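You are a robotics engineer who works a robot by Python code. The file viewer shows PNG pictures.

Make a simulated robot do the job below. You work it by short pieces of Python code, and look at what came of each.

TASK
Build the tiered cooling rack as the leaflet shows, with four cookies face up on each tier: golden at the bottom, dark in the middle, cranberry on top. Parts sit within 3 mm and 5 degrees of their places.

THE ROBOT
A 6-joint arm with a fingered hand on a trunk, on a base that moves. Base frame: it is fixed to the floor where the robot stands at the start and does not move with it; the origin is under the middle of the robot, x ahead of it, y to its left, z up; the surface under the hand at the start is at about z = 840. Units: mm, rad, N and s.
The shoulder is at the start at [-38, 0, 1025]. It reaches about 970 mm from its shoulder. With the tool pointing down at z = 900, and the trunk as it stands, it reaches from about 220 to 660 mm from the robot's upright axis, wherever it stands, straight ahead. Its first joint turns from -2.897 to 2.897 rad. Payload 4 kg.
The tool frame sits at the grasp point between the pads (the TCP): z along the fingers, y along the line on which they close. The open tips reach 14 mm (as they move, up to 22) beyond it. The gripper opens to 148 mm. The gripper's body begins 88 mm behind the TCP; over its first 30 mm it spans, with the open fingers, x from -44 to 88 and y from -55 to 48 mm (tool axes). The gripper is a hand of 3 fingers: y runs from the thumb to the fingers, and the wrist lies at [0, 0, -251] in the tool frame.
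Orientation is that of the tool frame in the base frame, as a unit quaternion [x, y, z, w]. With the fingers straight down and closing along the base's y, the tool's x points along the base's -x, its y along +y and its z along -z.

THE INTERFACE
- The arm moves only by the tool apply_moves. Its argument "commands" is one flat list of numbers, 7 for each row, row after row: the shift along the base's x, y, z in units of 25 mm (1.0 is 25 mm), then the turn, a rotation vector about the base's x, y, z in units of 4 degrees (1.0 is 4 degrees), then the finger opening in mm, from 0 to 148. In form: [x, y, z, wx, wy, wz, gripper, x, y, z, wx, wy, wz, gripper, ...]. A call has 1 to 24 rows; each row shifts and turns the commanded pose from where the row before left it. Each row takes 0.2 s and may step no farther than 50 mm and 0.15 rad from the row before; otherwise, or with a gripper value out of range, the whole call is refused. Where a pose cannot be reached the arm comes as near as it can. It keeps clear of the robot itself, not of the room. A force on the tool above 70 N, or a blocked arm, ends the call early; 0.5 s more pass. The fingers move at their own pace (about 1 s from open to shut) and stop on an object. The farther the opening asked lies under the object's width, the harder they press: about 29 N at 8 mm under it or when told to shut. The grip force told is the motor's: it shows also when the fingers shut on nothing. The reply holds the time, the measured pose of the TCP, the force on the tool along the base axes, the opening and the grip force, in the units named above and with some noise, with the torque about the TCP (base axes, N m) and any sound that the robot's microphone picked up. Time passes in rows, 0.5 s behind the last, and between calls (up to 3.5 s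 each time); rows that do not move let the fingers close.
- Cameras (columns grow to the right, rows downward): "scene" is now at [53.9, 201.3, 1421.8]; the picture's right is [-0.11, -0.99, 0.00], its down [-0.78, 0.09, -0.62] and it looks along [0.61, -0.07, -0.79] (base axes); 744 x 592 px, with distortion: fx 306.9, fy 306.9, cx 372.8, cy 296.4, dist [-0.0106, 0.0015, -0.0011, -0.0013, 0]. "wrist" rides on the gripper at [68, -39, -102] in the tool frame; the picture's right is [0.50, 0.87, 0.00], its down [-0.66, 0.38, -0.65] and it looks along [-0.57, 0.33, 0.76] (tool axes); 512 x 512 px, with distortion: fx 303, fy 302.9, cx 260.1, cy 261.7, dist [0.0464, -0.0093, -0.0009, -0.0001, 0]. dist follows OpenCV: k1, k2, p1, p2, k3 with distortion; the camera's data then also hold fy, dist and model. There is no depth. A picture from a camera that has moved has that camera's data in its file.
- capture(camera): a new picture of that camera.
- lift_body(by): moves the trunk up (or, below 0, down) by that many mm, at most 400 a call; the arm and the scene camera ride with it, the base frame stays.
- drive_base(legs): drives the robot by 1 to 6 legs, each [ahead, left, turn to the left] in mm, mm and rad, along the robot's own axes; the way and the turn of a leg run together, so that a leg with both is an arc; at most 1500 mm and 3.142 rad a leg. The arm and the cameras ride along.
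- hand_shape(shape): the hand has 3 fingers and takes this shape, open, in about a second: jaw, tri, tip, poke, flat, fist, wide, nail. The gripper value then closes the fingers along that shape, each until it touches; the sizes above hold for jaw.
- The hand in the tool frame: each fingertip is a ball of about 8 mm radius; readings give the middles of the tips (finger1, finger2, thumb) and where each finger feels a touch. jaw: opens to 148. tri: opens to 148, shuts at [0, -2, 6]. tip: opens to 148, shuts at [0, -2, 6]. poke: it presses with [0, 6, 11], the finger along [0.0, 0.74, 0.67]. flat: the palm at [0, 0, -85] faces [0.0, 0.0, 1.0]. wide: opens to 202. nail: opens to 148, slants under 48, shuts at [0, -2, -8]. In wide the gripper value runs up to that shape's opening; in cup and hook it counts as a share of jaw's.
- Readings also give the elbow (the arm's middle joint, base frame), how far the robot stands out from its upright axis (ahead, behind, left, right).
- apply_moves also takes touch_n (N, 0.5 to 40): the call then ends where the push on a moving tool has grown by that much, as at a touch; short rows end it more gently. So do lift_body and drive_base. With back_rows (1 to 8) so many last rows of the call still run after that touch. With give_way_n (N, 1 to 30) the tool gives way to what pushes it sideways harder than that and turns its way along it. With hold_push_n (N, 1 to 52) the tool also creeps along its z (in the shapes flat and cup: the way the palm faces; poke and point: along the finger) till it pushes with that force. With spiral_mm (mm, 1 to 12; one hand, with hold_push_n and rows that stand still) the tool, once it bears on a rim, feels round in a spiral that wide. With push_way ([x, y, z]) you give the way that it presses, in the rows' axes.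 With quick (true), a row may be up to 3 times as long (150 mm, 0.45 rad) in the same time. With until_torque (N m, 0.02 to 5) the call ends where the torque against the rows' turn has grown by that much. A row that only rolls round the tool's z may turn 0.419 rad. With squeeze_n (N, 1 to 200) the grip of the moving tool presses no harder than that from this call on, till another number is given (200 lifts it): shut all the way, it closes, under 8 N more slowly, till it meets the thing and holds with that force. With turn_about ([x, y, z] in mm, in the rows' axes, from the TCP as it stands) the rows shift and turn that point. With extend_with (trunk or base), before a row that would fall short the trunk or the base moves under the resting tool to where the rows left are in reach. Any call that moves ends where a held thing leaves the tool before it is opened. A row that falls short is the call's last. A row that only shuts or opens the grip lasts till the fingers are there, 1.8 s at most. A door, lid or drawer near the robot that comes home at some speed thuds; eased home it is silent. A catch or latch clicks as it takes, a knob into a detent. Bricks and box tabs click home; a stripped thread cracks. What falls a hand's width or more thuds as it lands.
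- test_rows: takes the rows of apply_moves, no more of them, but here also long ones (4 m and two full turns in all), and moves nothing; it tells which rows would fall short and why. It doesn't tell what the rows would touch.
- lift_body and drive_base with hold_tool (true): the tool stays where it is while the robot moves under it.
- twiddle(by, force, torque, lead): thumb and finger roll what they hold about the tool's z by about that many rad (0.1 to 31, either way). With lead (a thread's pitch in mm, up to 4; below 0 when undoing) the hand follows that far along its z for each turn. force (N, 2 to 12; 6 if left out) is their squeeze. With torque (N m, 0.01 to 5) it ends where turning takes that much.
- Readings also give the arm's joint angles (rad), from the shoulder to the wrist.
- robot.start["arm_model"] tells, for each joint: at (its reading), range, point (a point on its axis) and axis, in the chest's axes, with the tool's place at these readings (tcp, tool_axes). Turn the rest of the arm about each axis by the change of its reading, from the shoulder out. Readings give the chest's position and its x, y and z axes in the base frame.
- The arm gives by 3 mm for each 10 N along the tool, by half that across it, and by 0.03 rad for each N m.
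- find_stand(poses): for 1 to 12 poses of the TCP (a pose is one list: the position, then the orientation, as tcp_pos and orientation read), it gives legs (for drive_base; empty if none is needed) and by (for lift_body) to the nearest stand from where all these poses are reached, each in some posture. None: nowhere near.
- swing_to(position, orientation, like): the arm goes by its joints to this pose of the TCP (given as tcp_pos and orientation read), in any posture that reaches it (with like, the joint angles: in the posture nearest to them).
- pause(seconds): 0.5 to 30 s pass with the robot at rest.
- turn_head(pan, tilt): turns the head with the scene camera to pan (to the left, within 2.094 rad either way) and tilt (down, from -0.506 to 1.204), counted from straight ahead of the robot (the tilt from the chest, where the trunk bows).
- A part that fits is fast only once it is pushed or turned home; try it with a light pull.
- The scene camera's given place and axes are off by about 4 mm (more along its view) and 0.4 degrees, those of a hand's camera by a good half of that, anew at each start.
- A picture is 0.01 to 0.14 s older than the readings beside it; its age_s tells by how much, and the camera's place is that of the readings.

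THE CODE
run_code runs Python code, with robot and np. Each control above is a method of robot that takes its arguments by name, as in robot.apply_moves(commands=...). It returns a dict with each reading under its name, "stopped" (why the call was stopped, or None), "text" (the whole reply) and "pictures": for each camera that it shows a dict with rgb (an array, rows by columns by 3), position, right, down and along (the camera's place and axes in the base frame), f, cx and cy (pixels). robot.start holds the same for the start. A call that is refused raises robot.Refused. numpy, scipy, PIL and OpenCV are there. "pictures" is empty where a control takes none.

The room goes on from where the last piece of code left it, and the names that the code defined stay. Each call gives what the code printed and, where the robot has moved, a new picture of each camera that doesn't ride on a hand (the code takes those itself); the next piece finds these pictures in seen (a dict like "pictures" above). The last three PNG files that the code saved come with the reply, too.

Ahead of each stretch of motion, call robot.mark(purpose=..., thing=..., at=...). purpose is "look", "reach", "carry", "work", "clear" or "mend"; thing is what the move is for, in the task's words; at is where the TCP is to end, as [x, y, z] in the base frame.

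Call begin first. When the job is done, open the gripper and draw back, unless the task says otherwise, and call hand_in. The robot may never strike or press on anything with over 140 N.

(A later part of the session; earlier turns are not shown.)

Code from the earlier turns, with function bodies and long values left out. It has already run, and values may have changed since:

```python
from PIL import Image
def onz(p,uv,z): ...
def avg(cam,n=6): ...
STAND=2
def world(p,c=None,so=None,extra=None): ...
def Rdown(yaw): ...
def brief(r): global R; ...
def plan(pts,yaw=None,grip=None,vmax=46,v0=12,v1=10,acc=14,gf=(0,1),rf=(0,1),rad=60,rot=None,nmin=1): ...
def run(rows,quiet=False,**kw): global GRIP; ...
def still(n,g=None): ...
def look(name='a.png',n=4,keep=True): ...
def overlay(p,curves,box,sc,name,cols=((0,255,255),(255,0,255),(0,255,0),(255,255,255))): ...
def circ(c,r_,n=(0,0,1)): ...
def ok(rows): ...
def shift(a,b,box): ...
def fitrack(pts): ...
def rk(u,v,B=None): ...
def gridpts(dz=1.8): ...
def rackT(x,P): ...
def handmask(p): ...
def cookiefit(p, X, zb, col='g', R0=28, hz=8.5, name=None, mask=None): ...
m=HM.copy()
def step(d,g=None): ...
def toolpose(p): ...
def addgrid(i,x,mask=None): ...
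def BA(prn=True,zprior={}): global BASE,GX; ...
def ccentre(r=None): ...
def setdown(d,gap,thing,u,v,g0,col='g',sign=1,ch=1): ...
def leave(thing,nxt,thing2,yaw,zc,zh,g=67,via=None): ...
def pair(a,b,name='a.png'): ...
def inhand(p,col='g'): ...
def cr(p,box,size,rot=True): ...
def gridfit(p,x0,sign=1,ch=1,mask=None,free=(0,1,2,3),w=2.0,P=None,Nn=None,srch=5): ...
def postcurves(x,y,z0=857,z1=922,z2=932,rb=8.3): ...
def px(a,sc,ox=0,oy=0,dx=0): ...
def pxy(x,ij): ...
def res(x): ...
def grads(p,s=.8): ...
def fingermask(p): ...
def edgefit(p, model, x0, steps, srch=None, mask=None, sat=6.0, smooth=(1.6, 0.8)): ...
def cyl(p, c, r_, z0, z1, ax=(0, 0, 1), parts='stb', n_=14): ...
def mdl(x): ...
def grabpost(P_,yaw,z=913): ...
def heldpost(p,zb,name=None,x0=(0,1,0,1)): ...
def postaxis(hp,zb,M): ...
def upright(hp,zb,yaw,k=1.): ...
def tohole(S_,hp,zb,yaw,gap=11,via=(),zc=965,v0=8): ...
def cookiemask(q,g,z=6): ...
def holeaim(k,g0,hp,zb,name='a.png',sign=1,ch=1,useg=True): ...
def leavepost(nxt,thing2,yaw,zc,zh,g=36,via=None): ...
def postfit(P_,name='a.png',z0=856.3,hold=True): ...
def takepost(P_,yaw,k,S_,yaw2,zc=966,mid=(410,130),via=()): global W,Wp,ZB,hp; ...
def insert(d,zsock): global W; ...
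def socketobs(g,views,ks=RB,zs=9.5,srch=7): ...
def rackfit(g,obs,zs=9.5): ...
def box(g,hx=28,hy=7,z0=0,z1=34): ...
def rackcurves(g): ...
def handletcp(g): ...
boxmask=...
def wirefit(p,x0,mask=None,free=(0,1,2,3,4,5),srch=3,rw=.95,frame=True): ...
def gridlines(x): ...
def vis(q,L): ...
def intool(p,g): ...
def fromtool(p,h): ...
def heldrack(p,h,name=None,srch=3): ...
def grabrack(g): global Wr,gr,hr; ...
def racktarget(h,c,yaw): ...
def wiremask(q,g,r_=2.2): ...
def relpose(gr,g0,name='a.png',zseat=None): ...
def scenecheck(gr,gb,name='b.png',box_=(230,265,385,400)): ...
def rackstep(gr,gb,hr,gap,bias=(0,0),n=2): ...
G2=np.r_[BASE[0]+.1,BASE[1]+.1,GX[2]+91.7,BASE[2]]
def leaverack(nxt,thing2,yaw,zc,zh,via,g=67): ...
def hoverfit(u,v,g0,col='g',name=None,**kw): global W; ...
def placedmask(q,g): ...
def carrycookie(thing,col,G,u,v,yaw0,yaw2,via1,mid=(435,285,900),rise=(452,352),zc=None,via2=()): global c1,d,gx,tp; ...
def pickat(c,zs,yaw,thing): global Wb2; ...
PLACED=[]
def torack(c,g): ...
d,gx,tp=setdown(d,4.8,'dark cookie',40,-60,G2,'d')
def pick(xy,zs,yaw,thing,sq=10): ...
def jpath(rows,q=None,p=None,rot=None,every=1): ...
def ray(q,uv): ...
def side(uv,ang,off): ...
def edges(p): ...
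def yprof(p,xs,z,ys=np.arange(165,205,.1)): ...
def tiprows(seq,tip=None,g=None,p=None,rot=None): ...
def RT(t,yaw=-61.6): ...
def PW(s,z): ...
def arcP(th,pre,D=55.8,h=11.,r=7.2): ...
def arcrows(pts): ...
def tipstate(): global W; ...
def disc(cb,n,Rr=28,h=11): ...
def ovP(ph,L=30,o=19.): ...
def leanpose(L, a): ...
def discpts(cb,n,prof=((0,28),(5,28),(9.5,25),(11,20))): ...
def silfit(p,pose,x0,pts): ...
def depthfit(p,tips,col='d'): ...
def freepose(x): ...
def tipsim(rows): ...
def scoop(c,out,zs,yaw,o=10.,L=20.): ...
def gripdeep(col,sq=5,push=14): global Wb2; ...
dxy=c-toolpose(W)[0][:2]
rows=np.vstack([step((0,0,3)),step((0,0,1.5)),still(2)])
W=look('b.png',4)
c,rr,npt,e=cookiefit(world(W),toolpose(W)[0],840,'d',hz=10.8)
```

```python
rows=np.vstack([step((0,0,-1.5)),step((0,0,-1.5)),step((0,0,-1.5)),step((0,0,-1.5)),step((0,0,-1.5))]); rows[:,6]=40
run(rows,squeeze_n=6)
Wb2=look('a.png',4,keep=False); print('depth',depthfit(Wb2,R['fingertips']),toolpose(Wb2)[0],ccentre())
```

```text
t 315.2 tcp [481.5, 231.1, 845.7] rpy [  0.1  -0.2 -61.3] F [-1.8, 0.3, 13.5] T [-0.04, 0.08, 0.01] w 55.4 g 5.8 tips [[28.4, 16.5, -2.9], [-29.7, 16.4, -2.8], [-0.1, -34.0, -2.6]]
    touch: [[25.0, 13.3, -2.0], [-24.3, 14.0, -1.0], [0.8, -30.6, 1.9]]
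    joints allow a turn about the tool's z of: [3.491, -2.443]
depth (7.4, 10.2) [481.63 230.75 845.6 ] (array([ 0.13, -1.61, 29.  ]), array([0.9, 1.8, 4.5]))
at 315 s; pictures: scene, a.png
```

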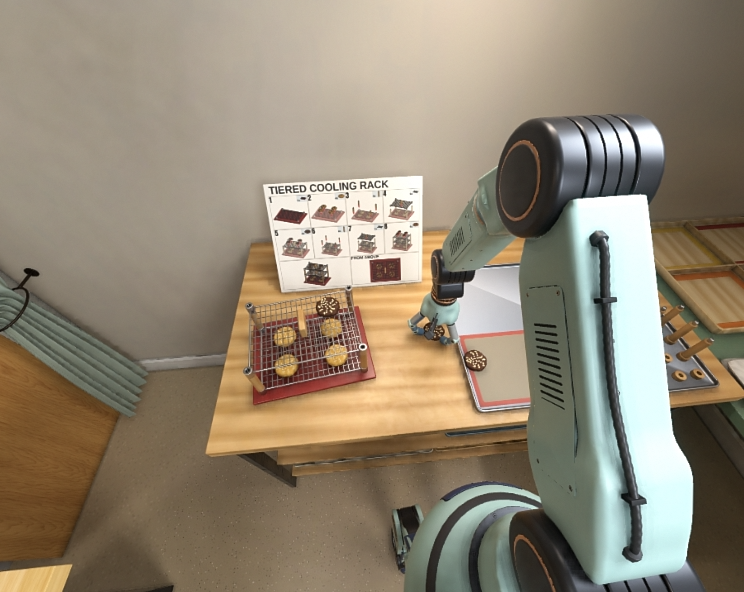

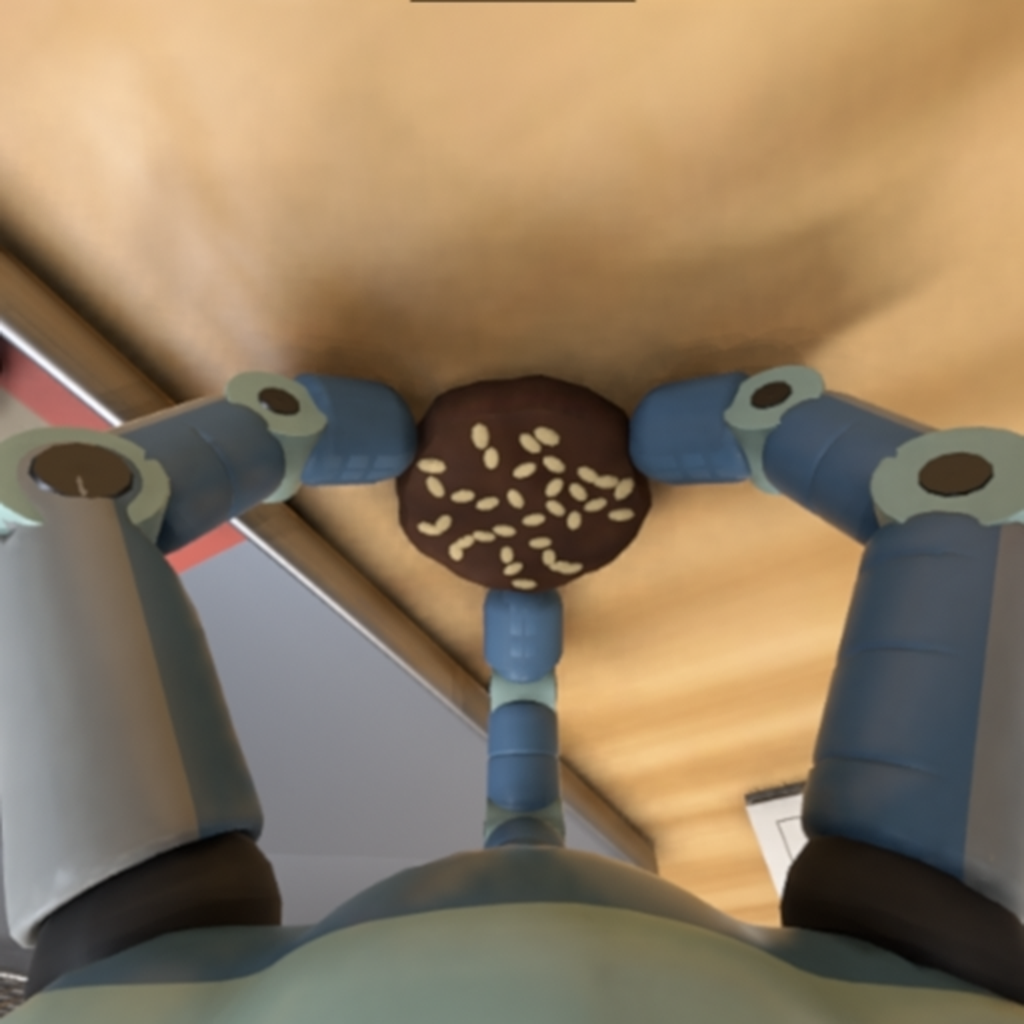

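```python
tp,M=toolpose(Wb2); c,rr,npt,e=cookiefit(world(Wb2),tp,840,'d',hz=10.8); print('in hand',M.T@np.r_[c-tp[:2],0],rr,e)
DEP=8.4
def cbot(): return np.array(R['fingertips'])[:,2].mean()+DEP
def hoverfit(u,v,g0,col='g',name=None,**kw):
    global W
    W=look(name,3); q=world(W); tp=toolpose(W)[0]; g0=np.r_[g0[:4],0,0]; zb=tp[2]-cbot()
    gx,sc_,nn=wirefit(q,g0,mask=m|fingermask(W)|boxmask(q,g0)|placedmask(q,g0),free=(0,1,2,3),srch=4)
    c,rr,npt,e=cookiefit(q,tp,zb,hz=10.8,col=col)
    t=rk(u,v,gx[[0,1,3]]); print('grid',gx[:4],sc_,nn,'cookie',c,rr,npt,e,'target',t,'move',t-c,'tool',tp,'gap',round(zb-gx[2]-1,1))
    if name: overlay(q,vis(q,gridlines(gx))+[circ((*c,zb+5),28)],(0,0,512,400),2,name,cols=((0,255,255),))
    return t-c,gx,tp
def carry2(thing,col,G,u,v,yaw2,via,zc,vmax=40,lift=14,rf=(.1,.8)):
    global d,gx,tp
    tg=rk(u,v,G[[0,1,3]]); robot.mark(purpose='carry',thing=thing,at=[tg[0],tg[1],G[2]+8]); p0=np.array(R['tcp_pos'])
    rows=plan([p0+[0,0,lift]]+list(via)+[(*tg,zc),(*tg,G[2]+1+6+5+4.0)],yaw=yaw2,v0=5,v1=5,vmax=vmax,acc=10,rad=22,rf=rf)
    print(len(rows),'rows')
    if len(rows)>24 or not ok(rows): return False
    run(rows)
    if R['stopped']: return False
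    d,gx,tp=hoverfit(u,v,G,col,'a.png'); return True
print(carry2('dark cookie','d',G2,40,60,-53.75,[(492,385,1012)],1012))
```

```text
in hand [ 0.94 -0.57 -0.  ] 27.9 0.23
17 rows
t 317.0 tcp [484.2, 309.7, 934.8] rpy [  0.1  -0.2 -59.7] F [-0.1, -0.3, -0.2] T [-0.01, 0.03, -0.01] w 40.8 g 5.1 tips [[23.9, 14.0, -7.2], [-24.5, 13.4, -8.1], [0.0, -29.6, -7.9]]
    joints allow a turn about the tool's z of: [3.316, -2.618]
    stopped in row 7: the held thing left the tool; the commanded pose is now the measured one
False
at 317 s; pictures: scene
```

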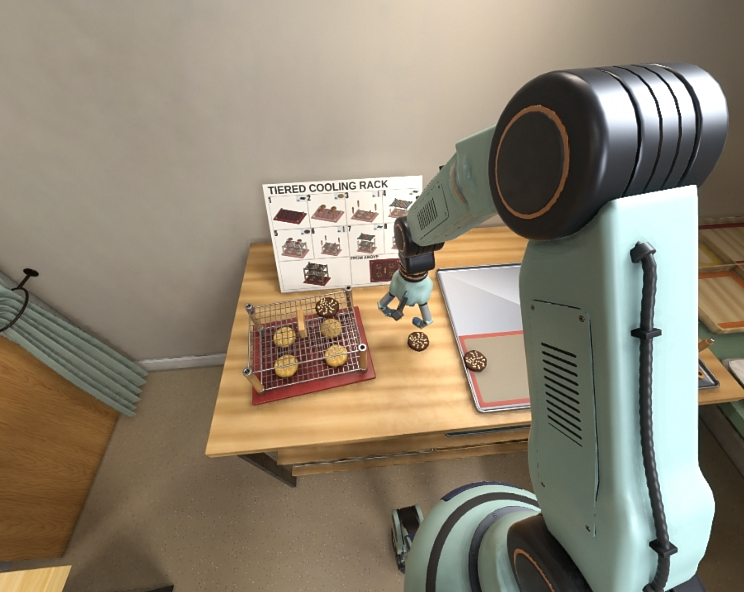

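```python
W=look('b.png',4); S=avg('scene',6); S['cam']='scene'; S['stand']=STAND
X=onz(world(S),[418,341],850)[0]; c,rr,npt,e=cookiefit(world(W),X,840,'d',hz=10.8); print(X,c,rr,npt,e)
robot.mark(purpose='mend',thing='dark cookie',at=[c[0],c[1],890])
r=robot.hand_shape(shape='jaw'); brief(r); GRIP=148.
rows=np.vstack([plan([(c[0],c[1],915),(c[0],c[1],888)],yaw=-53.75,grip=67,v0=8,v1=6,vmax=18,rad=15,gf=(0,.4)),still(2,67)])
if ok(rows):
    run(rows); W=look('a.png',4); c,rr,npt,e=cookiefit(world(W),c,840,'d',hz=10.8); print(c,rr,npt,e,toolpose(W)[0])
```

```text
[453.   280.42 850.  ] [456.15 280.  ] 27.7 90 0.35
t 317.9 tcp [483.7, 310.0, 934.4] rpy [  0.1  -0.2 -59.7] F [-0.3, 0.5, 0.9] T [0.0, 0.03, -0.04] w 144.4 g 0.0 tips [[69.2, 39.9, 6.7], [-69.0, 39.2, 6.9], [0.7, -81.5, 6.1]]
t 320.0 tcp [457.1, 281.2, 886.6] rpy [  0.2  -0.1 -54. ] F [-0.4, 0.5, 0.2] T [-0.01, -0.01, 0.02] w 65.4 g 0.1 tips [[32.8, 17.2, 5.5], [-32.3, 19.1, 4.3], [1.2, -42.4, 4.9]]
    mean force: [0.53, 0.03, 0.0]
    joints allow a turn about the tool's z of: [3.491, -2.443]
[457.26 278.91] 27.7 86 0.3 [458.57 279.46 886.5 ]
at 320 s; pictures: scene, b.png, a.png
```

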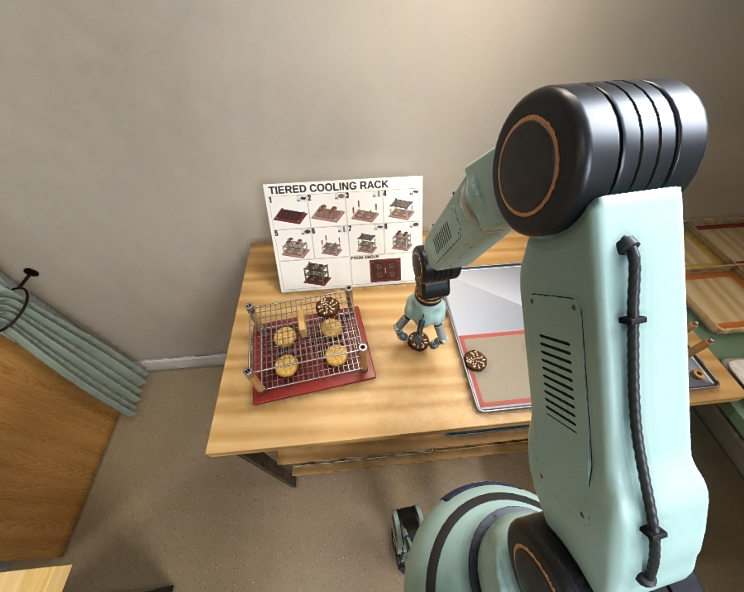

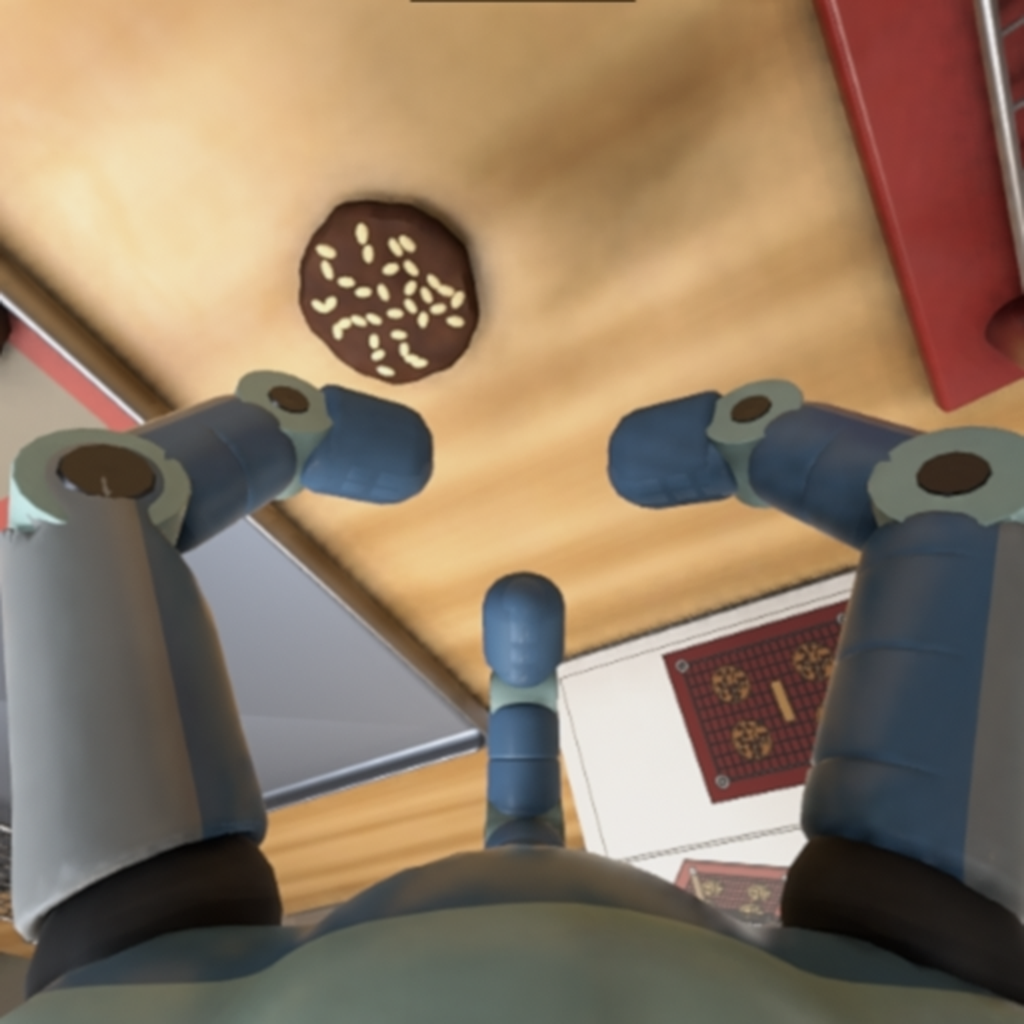

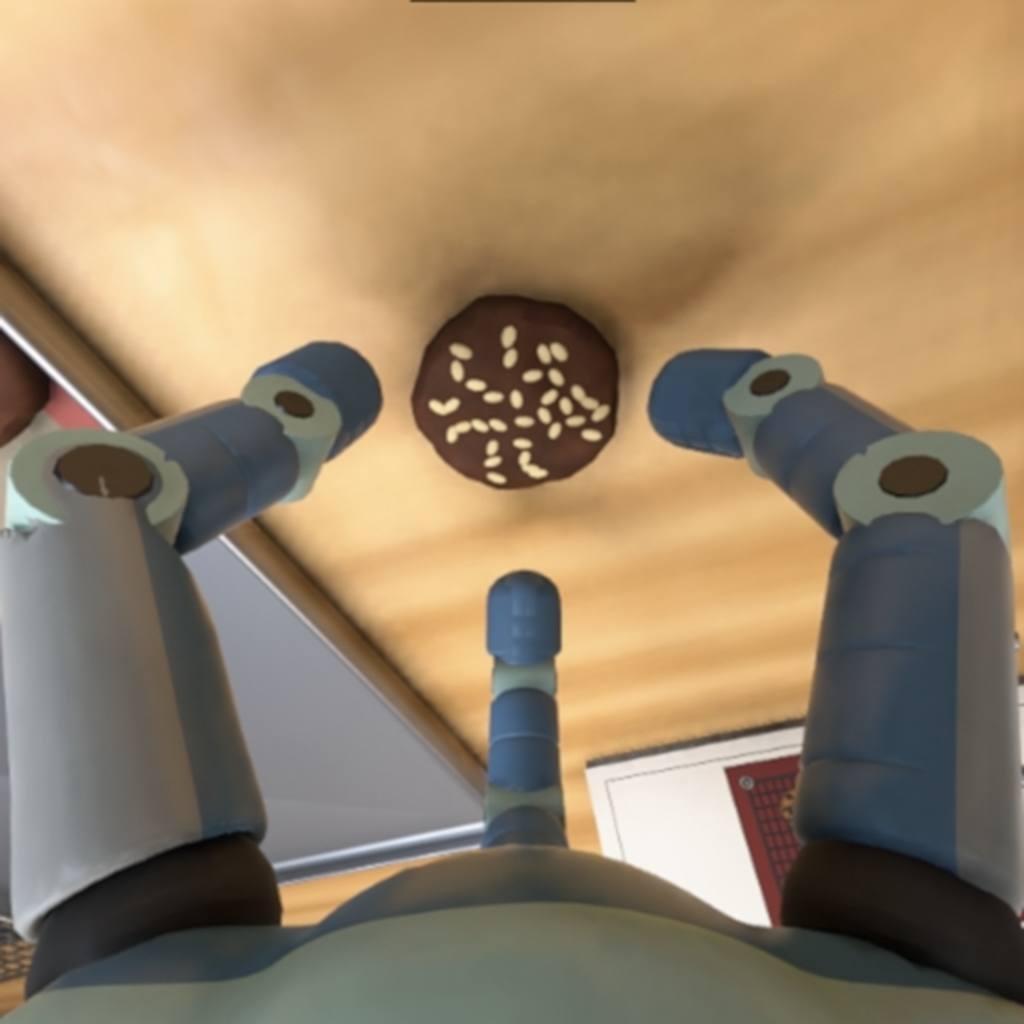

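```python
def pick(xy,zs,yaw,thing,sq=6,purpose='reach'):
    robot.mark(purpose=purpose,thing=thing,at=[xy[0],xy[1],zs+15])
    rows=plan([(xy[0],xy[1],zs+30),(xy[0],xy[1],zs+16.5)],yaw=yaw,v0=8,v1=4,acc=6,rad=8)
    assert ok(rows)
    run(rows)
    run(np.vstack([still(3),still(4,40)]),squeeze_n=sq,hold_push_n=10)
    return look(None,3,keep=False)
def pickat(c,zs,yaw,thing,**kw):
    global Wb2
    Wb2=pick(c+(np.array(R['tcp_pos'])-toolpose(W)[0])[:2]*.7,zs,yaw,thing,**kw)
def slow(pts,yaw=None,vmax=12,rad=22,rf=(.1,.9),v1=4):
    rows=plan(pts,yaw=yaw,v0=4,v1=v1,vmax=vmax,acc=4,rad=rad,rf=rf); print(len(rows),'rows')
    if len(rows)>24 or not ok(rows): return False
    run(rows); return not R['stopped']
pickat(c,840,-53.75,'dark cookie',purpose='mend'); print(ccentre(),toolpose(Wb2)[0])
if R['width']>50 and not R['stopped']:
    tg=rk(40,60,G2[[0,1,3]]); robot.mark(purpose='carry',thing='dark cookie',at=[tg[0],tg[1],G2[2]+17]); p0=np.array(R['tcp_pos'])
    if slow([p0+[0,0,16],(486,385,1013),(488,420,1013)],yaw=-53.75):
        c1=look(None,3,keep=False); print('shift',shift(Wb2,c1,(222,190,310,272)),ccentre()); pair(Wb2,c1)
```

```text
t 321.3 tcp [456.0, 278.9, 857.0] rpy [ -0.1  -0.1 -53.6] F [-0.4, -0.5, 0.5] T [0.02, -0.01, 0.02] w 67.1 g 0.1 tips [[35.8, 19.8, 5.5], [-34.8, 21.5, 6.1], [0.2, -40.6, 5.9]]
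    joints allow a turn about the tool's z of: [3.491, -2.443]
t 323.2 tcp [458.2, 279.1, 855.2] rpy [  0.2  -0.2 -53.7] F [0.8, 0.9, 7.9] T [0.1, -0.13, 0.02] w 50.7 g 6.0 tips [[30.9, 16.9, 5.9], [-30.6, 16.9, 6.2], [0.0, -31.4, 5.4]]
    mean force: [0.58, 0.35, 8.64]
    touch: [[28.0, 16.0, 10.2], [-27.5, 16.3, 10.5], [-1.5, -25.1, 5.5]]
    joints allow a turn about the tool's z of: [3.491, -2.443]
(array([ 0.19,  4.82, 29.97]), array([4.3, 4.3, 0.1])) [456.5  279.24 854.49]
21 rows
t 327.8 tcp [485.5, 418.9, 1009.3] rpy [ -0.2   0.2 -53.7] F [0.1, -0.5, -0.7] T [0.02, -0.02, -0.02] w 50.5 g 5.7 tips [[30.9, 16.9, 5.9], [-30.6, 16.9, 6.2], [0.0, -31.4, 5.4]]
    touch: [[26.5, 13.6, 5.9], [-24.4, 15.5, 5.9], [-1.1, -25.3, 6.3]]
    joints allow a turn about the tool's z of: [3.142, -2.618]
shift [-0.27 -0.16 -0.69 -1.83] (array([ 0.61,  2.73, 28.08]), array([ 0. , -0.3,  0.9]))
at 328 s; pictures: scene, a.png
```

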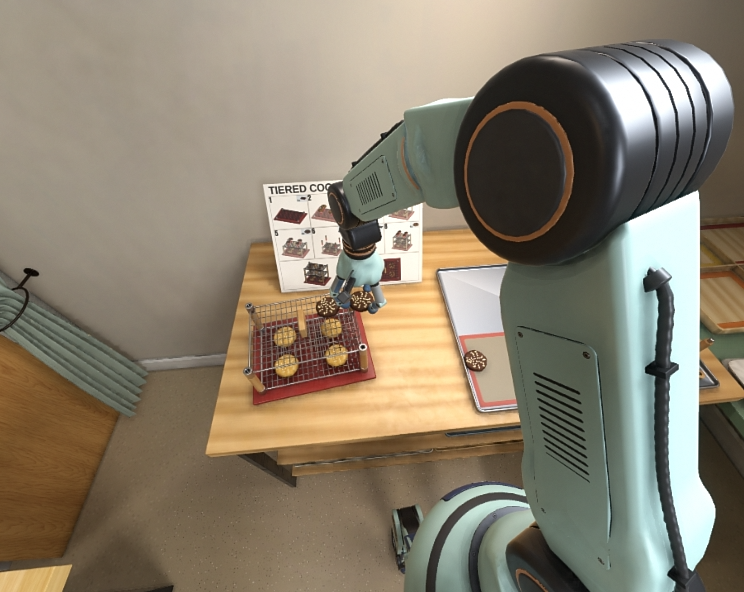

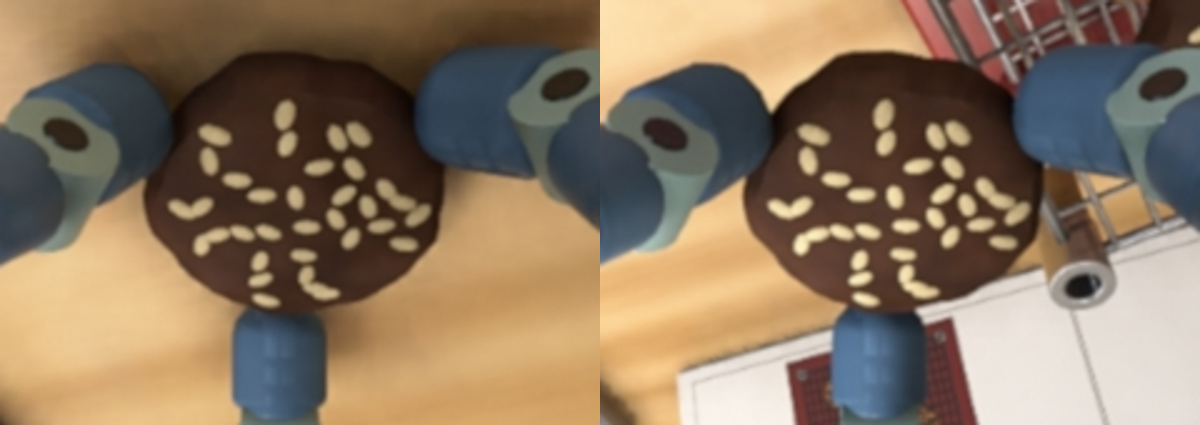

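```python
DEP=10.3
t2=tg-Rdown(-53.75).apply(inhand(c1,'d'))[:2]; print(inhand(c1,'d'))
if slow([(*t2,1011),(*t2,G2[2]+23)],yaw=-53.75):
    d,gx,tp=hoverfit(40,60,G2,'d','a.png')
```

```text
[ 0.48  3.55 -0.01]
21 rows
t 332.4 tcp [492.9, 617.9, 977.4] rpy [ -0.1   0.1 -53.7] F [-0.8, -0.6, 0.1] T [0.0, 0.01, -0.01] w 50.1 g 5.8 tips [[30.5, 16.1, 7.0], [-30.6, 16.9, 6.2], [0.0, -31.4, 5.4]]
    touch: [[26.3, 13.7, 6.4], [-24.0, 15.4, 5.9], [-1.5, -25.0, 6.2]]
    joints allow a turn about the tool's z of: [2.793, -2.967]
grid [461.84 556.96 954.13   6.15] 7.62 235 cookie [495.05 620.17] 28.3 56 0.63 target [495.18 620.9 ] move [0.13 0.74] tool [492.65 617.71 977.77] gap 6.1
at 332 s; pictures: scene, a.png
```

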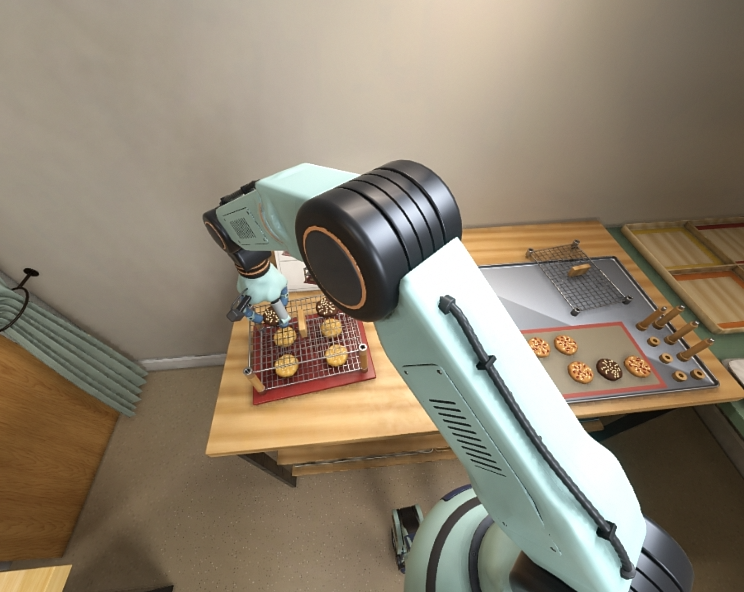

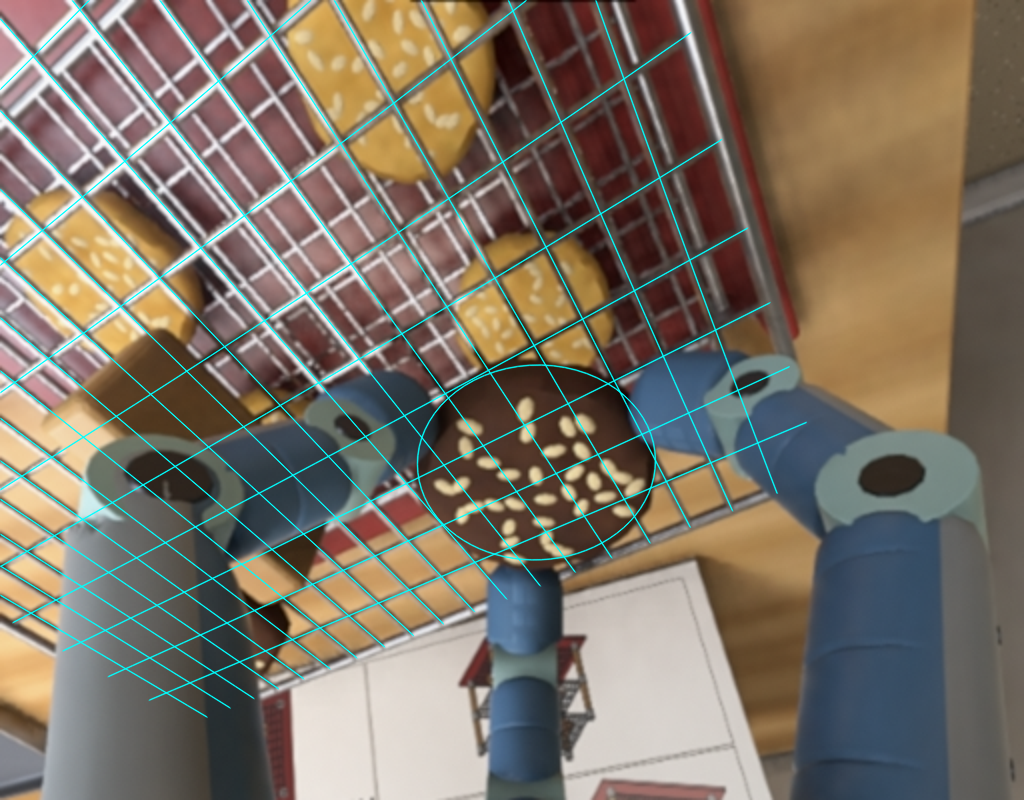

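```python
d,gx,tp=setdown(d,5.4,'dark cookie',40,60,G2,'d')
if np.linalg.norm(d)<1.8:
    PLACED.append((40,60))
    def leave(thing,nxt,thing2,yaw,zc,zh,g=67,via=None):
        p0=np.array(R['tcp_pos']); robot.mark(purpose='clear',thing=thing,at=[p0[0],p0[1],zc])
        run(still(1,66))
        robot.mark(purpose='reach',thing=thing2,at=[nxt[0],nxt[1],zh])
        rows=plan([(p0[0],p0[1],zc)]+(via or [(nxt[0],nxt[1],zc)])+[(nxt[0],nxt[1],zh)],yaw=yaw,grip=g,v0=10,vmax=48,rad=30,rf=(.1,.9),gf=(.3,.35))
        print(len(rows),'rows')
        if len(rows)<=24 and ok(rows): run(rows); return True
    if leave('dark cookie',(381.7,146),'dark cookie',-1.6,1025,893,g=66,via=[(465,400,1025),(381.7,146,925)]):
        W=look('a.png'); c,rr,npt,e=cookiefit(world(W),(381.7,150.6),845,'d',hz=10.8,name='b.png'); print(c,rr,npt,e,toolpose(W)[0])
```

```text
t 333.9 tcp [491.9, 617.7, 971.7] rpy [ -0.1   0.1 -53.7] F [0.1, 0.2, -0.2] T [-0.02, 0.0, 0.01] w 49.9 g 5.8 tips [[30.2, 16.9, 6.2], [-30.6, 16.9, 6.2], [0.0, -31.4, 5.4]]
    touch: [[25.3, 13.5, 7.0], [-24.5, 15.1, 7.3], [-0.9, -24.5, 6.3]]
    joints allow a turn about the tool's z of: [2.793, -2.967]
    stopped in row 5: the force on the tool changed by as much as was asked; the commanded pose now lies on the row's line, as far along as the tool got
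grid [462.17 556.89 955.35   6.15] 7.58 231 cookie [495.14 620.04] 28.1 56 0.57 target [495.51 620.83] move [0.38 0.79] tool [492.71 617.81 972.65] gap 0.1
t 335.1 tcp [492.0, 617.7, 971.7] rpy [ -0.1   0.1 -53.7] F [0.6, 0.2, 0.2] T [-0.02, -0.02, 0.01] w 68.3 g 0.1 tips [[37.0, 20.3, 6.1], [-36.2, 21.8, 6.7], [-0.6, -41.1, 5.5]]
    mean force: [0.0, -0.1, 0.56]
    joints allow a turn about the tool's z of: [2.793, -2.967]
15 rows
t 338.6 tcp [384.2, 147.4, 893.9] rpy [-0.1  0.1 -1.5] F [0.0, 0.3, 0.4] T [0.03, 0.03, 0.02] w 66.3 g 0.0 tips [[34.6, 20.5, 5.8], [-35.7, 20.5, 6.4], [-0.6, -41.1, 5.5]]
    joints allow a turn about the tool's z of: [4.887, -1.047]
[380.   151.69] 27.9 80 0.5 [382.7  146.18 894.29]
at 339 s; pictures: scene, a.png, b.png
```

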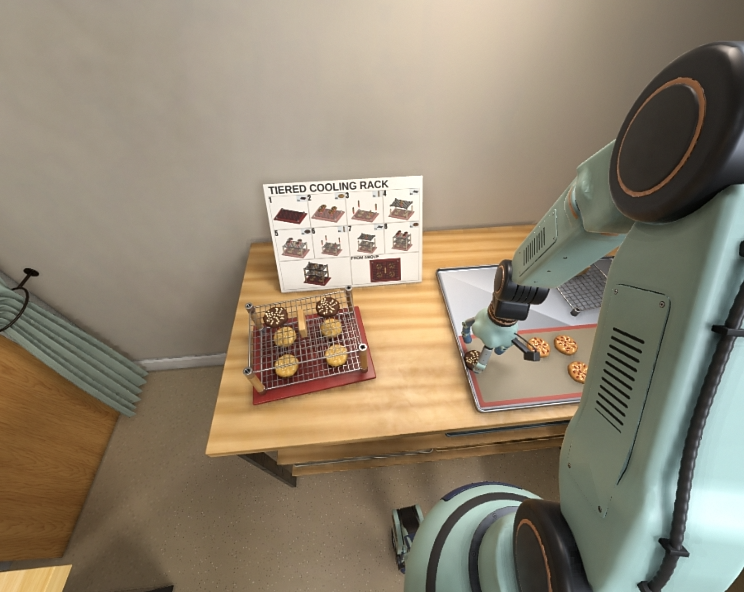

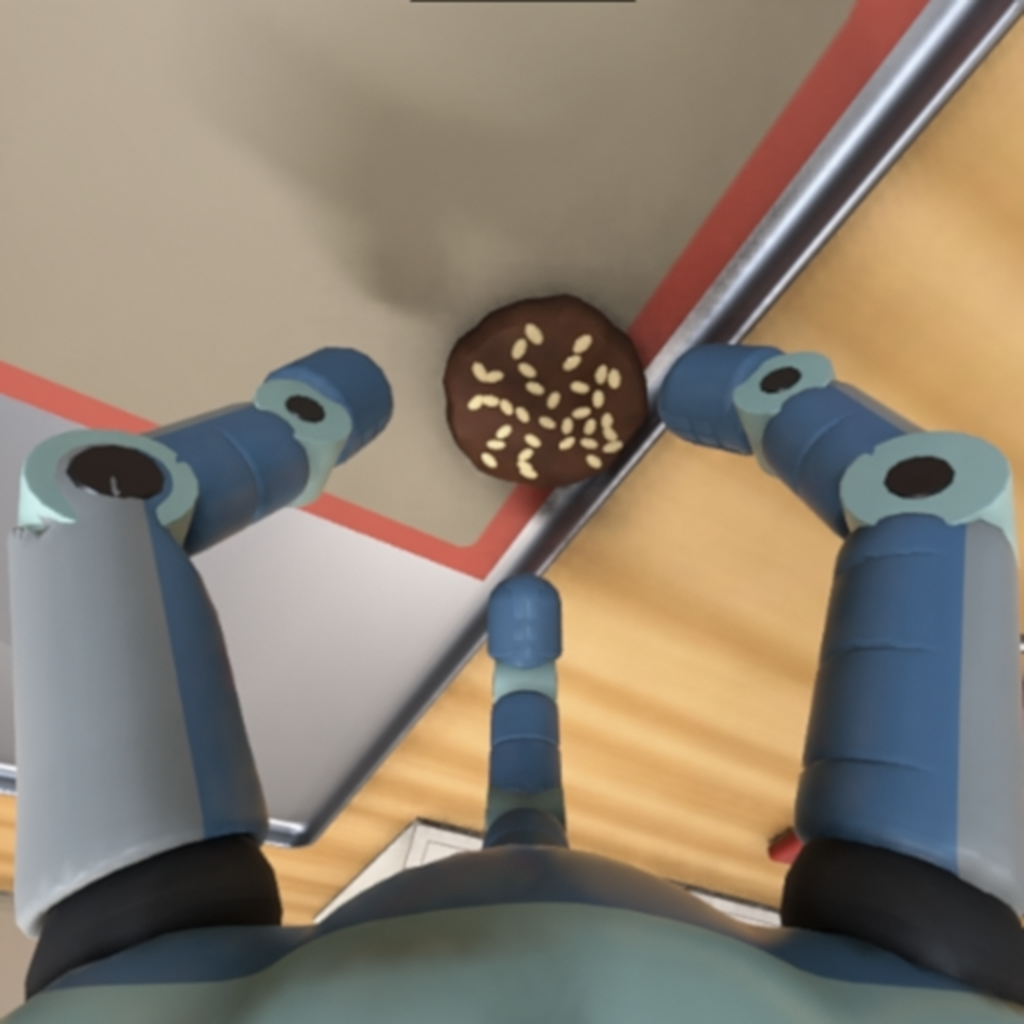

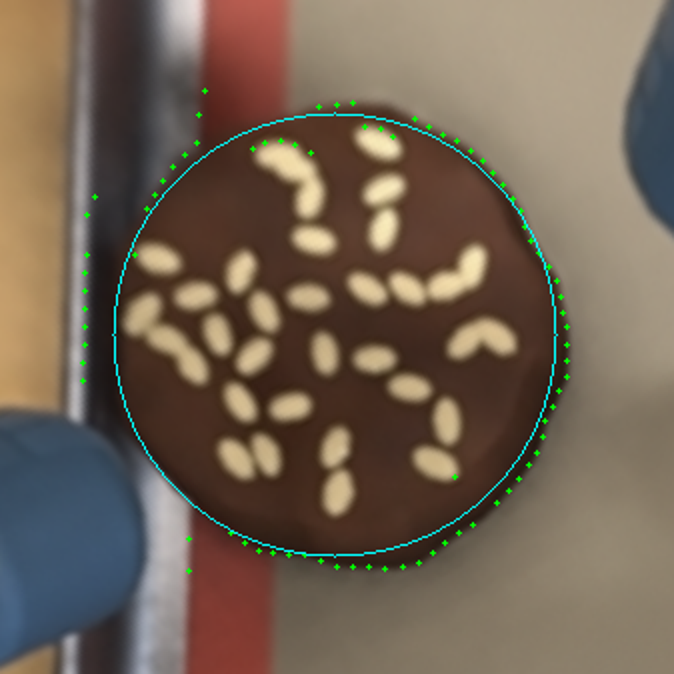

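```python
pickat(np.array([380,151.4-3.5]),845,-1.6,'dark cookie'); print(ccentre(),toolpose(Wb2)[0])
Image.fromarray(Wb2['rgb']).resize((1024,1024),Image.LANCZOS).save('a.png')
```

```text
t 339.7 tcp [380.6, 146.6, 862.4] rpy [ 0.1 -0.1 -1.5] F [0.0, 0.0, -0.6] T [0.0, 0.02, 0.02] w 66.3 g 0.0 tips [[34.6, 20.5, 5.8], [-35.7, 20.5, 6.4], [-0.6, -41.1, 5.5]]
    joints allow a turn about the tool's z of: [4.887, -1.047]
t 341.3 tcp [381.2, 148.9, 860.0] rpy [ 0.1 -0.1 -1.5] F [-0.5, 1.2, 6.7] T [0.07, 0.05, 0.04] w 51.7 g 5.9 tips [[30.7, 18.2, 5.1], [-31.2, 17.9, 4.5], [0.6, -31.1, 5.5]]
    mean force: [-0.43, 0.56, 8.0]
    touch: [[28.3, 16.1, 9.1], [-26.1, 15.4, 9.1], [0.5, -26.1, 7.4]]
    joints allow a turn about the tool's z of: [4.887, -1.047]
(array([ 1.26,  3.66, 29.77]), array([4. , 4.6, 1.9])) [380.44 147.71 859.23]
at 341 s; pictures: scene, a.png
```

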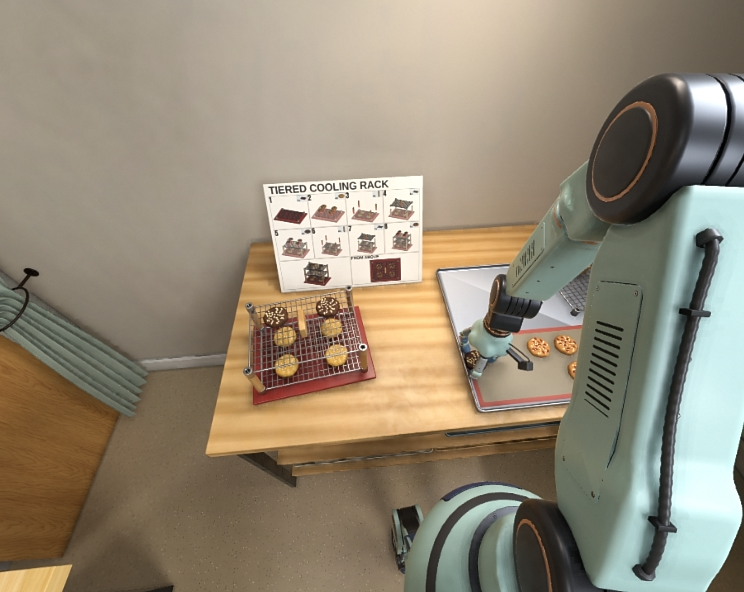

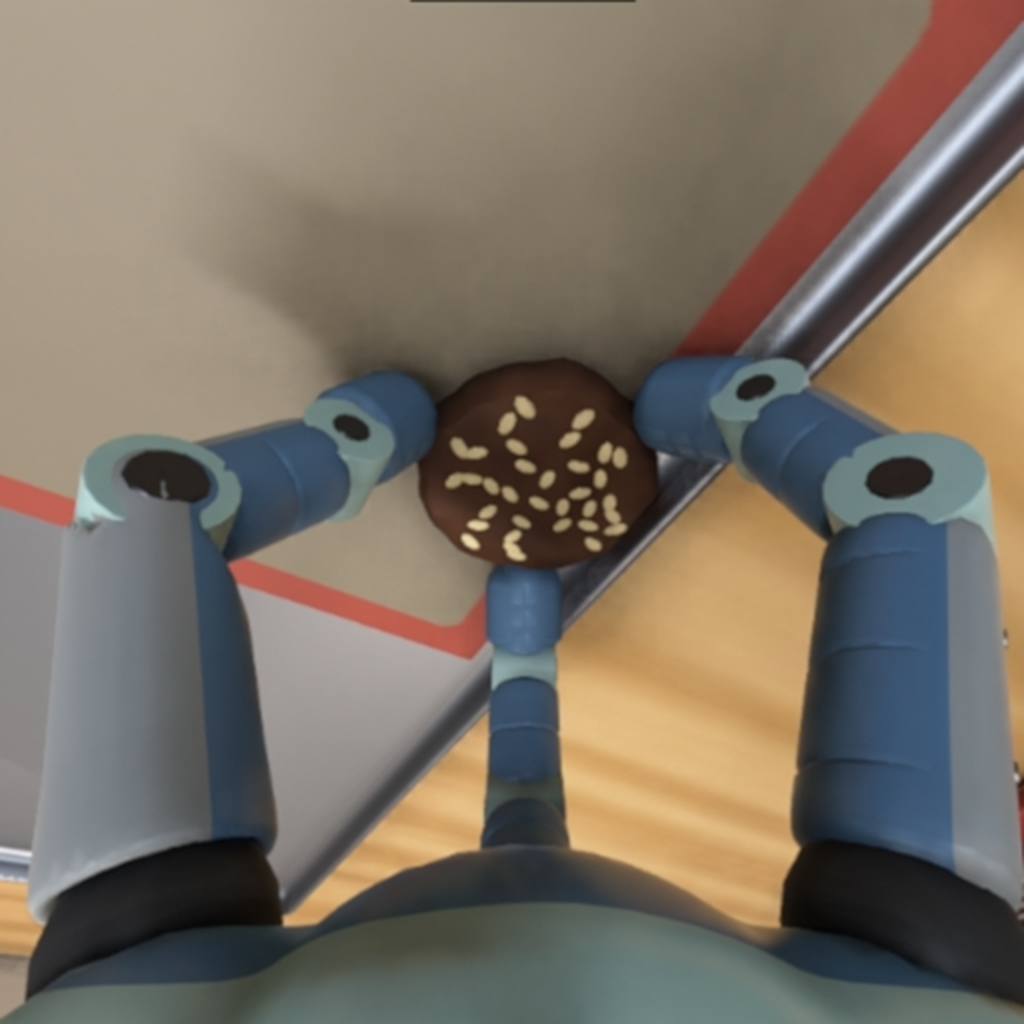

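```python
tg=rk(-40,-60,G2[[0,1,3]]); robot.mark(purpose='carry',thing='dark cookie',at=[tg[0],tg[1],G2[2]+17]); p0=np.array(R['tcp_pos'])
if slow([p0+[0,-3,10],p0+[0,-2,32],(425,300,905)],yaw=6.25,vmax=14,rad=14):
    c1=look(None,3,keep=False); print('shift',shift(Wb2,c1,(222,190,310,272)),ccentre()); t2=tg-Rdown(6.25).apply(inhand(c1,'d'))[:2]
    if slow([(432,388,992),(*t2,992),(*t2,G2[2]+23)],yaw=6.25,rad=12):
        d,gx,tp=hoverfit(-40,-60,G2,'d','a.png')
```

```text
17 rows
t 345.0 tcp [424.9, 299.5, 901.7] rpy [-0.  -0.2  6.3] F [-0.2, 0.8, -0.7] T [-0.01, -0.02, -0.03] w 50.4 g 6.1 tips [[30.2, 17.9, 5.5], [-28.8, 17.7, 6.4], [-0.4, -31.0, 6.3]]
    touch: [[25.6, 15.7, 6.3], [-24.0, 14.8, 5.4], [0.2, -25.4, 4.9]]
    joints allow a turn about the tool's z of: [4.538, -1.396]
shift [-0.41 -0.54 -0.59 -0.81] (array([ 1.03,  2.48, 27.9 ]), array([ 0.8, -1. , -1.4]))
22 rows
t 349.7 tcp [429.1, 488.8, 978.6] rpy [0.  0.2 6.3] F [-1.0, 0.2, 0.7] T [0.01, 0.01, 0.0] w 50.6 g 6.0 tips [[29.7, 17.9, 6.1], [-28.8, 17.7, 6.4], [-0.4, -31.0, 6.3]]
    touch: [[24.4, 16.2, 6.0], [-24.0, 13.9, 6.4], [-0.6, -24.8, 5.3]]
    joints allow a turn about the tool's z of: [4.014, -1.92]
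grid [462.29 558.42 953.16   6.2 ] 5.72 108 cookie [428.77 493.6 ] 28.6 54 1.34 target [429.   494.45] move [0.24 0.85] tool [429.62 490.01 977.58] gap 6.9
at 350 s; pictures: scene, a.png
```

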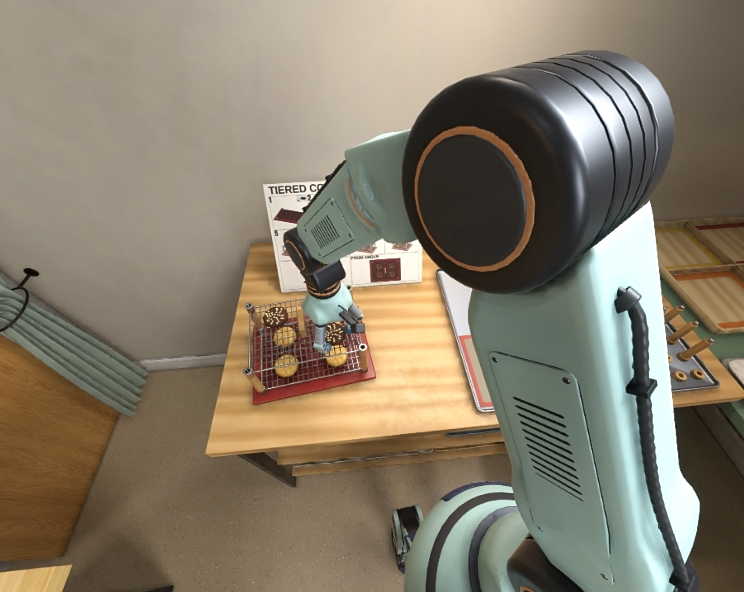

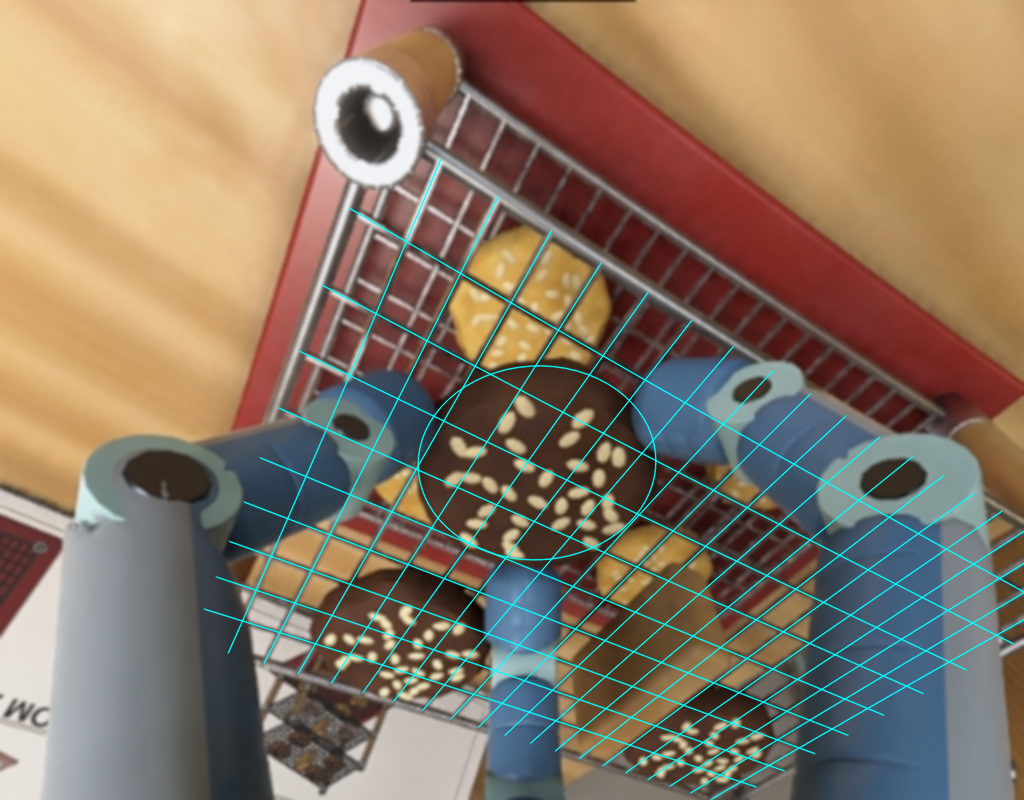

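```python
cc=tp[:2]+(toolpose(W)[1]@inhand(c1,'d'))[:2]; d2_=rk(-40,-60,gx[[0,1,3]])-cc; print(d,d2_)
d,gx,tp=setdown((d+d2_)/2,5.6,'dark cookie',-40,-60,G2,'d')
if np.linalg.norm(d)<2.0:
    PLACED.append((-40,-60))
    if leave('dark cookie',(316,-166),'dark cookie',-30,1005,893,g=66,via=[(420,380,1005),(330,-100,945),(316,-166,925)]):
        W=look('a.png'); c,rr,npt,e=cookiefit(world(W),(316,-166),845,'d',hz=10.8,name='b.png'); print(c,rr,npt,e,toolpose(W)[0])
```

```text
[0.24 0.85] [0.18 1.48]
t 351.5 tcp [430.1, 489.9, 971.3] rpy [0.1 0.1 6.3] F [0.4, -0.2, 0.4] T [0.0, 0.0, 0.01] w 50.9 g 6.1 tips [[29.7, 17.9, 6.1], [-28.8, 17.7, 6.4], [-0.4, -31.0, 6.3]]
    touch: [[25.5, 16.5, 5.7], [-24.8, 14.3, 6.0], [0.5, -25.1, 5.1]]
    joints allow a turn about the tool's z of: [4.014, -1.92]
    stopped in row 6: the force on the tool changed by as much as was asked; the commanded pose now lies on the row's line, as far along as the tool got
grid [461.12 557.02 954.79   6.15] 6.0 112 cookie [427.92 494.23] 29.2 54 0.65 target [427.78 493.08] move [-0.15 -1.14] tool [428.57 489.58 971.93] gap -0.4
t 352.5 tcp [430.2, 489.9, 971.4] rpy [0.1 0.2 6.3] F [0.0, -0.1, 0.4] T [-0.01, 0.01, -0.01] w 67.5 g 0.1 tips [[36.0, 21.6, 5.8], [-36.5, 21.4, 6.2], [-0.5, -41.5, 5.6]]
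    mean force: [-0.01, 0.08, 0.5]
    joints allow a turn about the tool's z of: [4.014, -1.92]
19 rows
t 356.8 tcp [314.0, -165.6, 893.3] rpy [  0.   -0.1 -29.9] F [-0.1, 0.9, 0.6] T [-0.04, -0.02, 0.03] w 66.9 g 0.1 tips [[36.0, 21.6, 5.8], [-36.2, 21.2, 6.3], [-0.5, -41.5, 5.6]]
    joints allow a turn about the tool's z of: [5.061, -0.873]
[ 316.43 -166.43] 27.6 86 0.49 [ 314.74 -165.98  893.57]
at 357 s; pictures: scene, a.png, b.png
```

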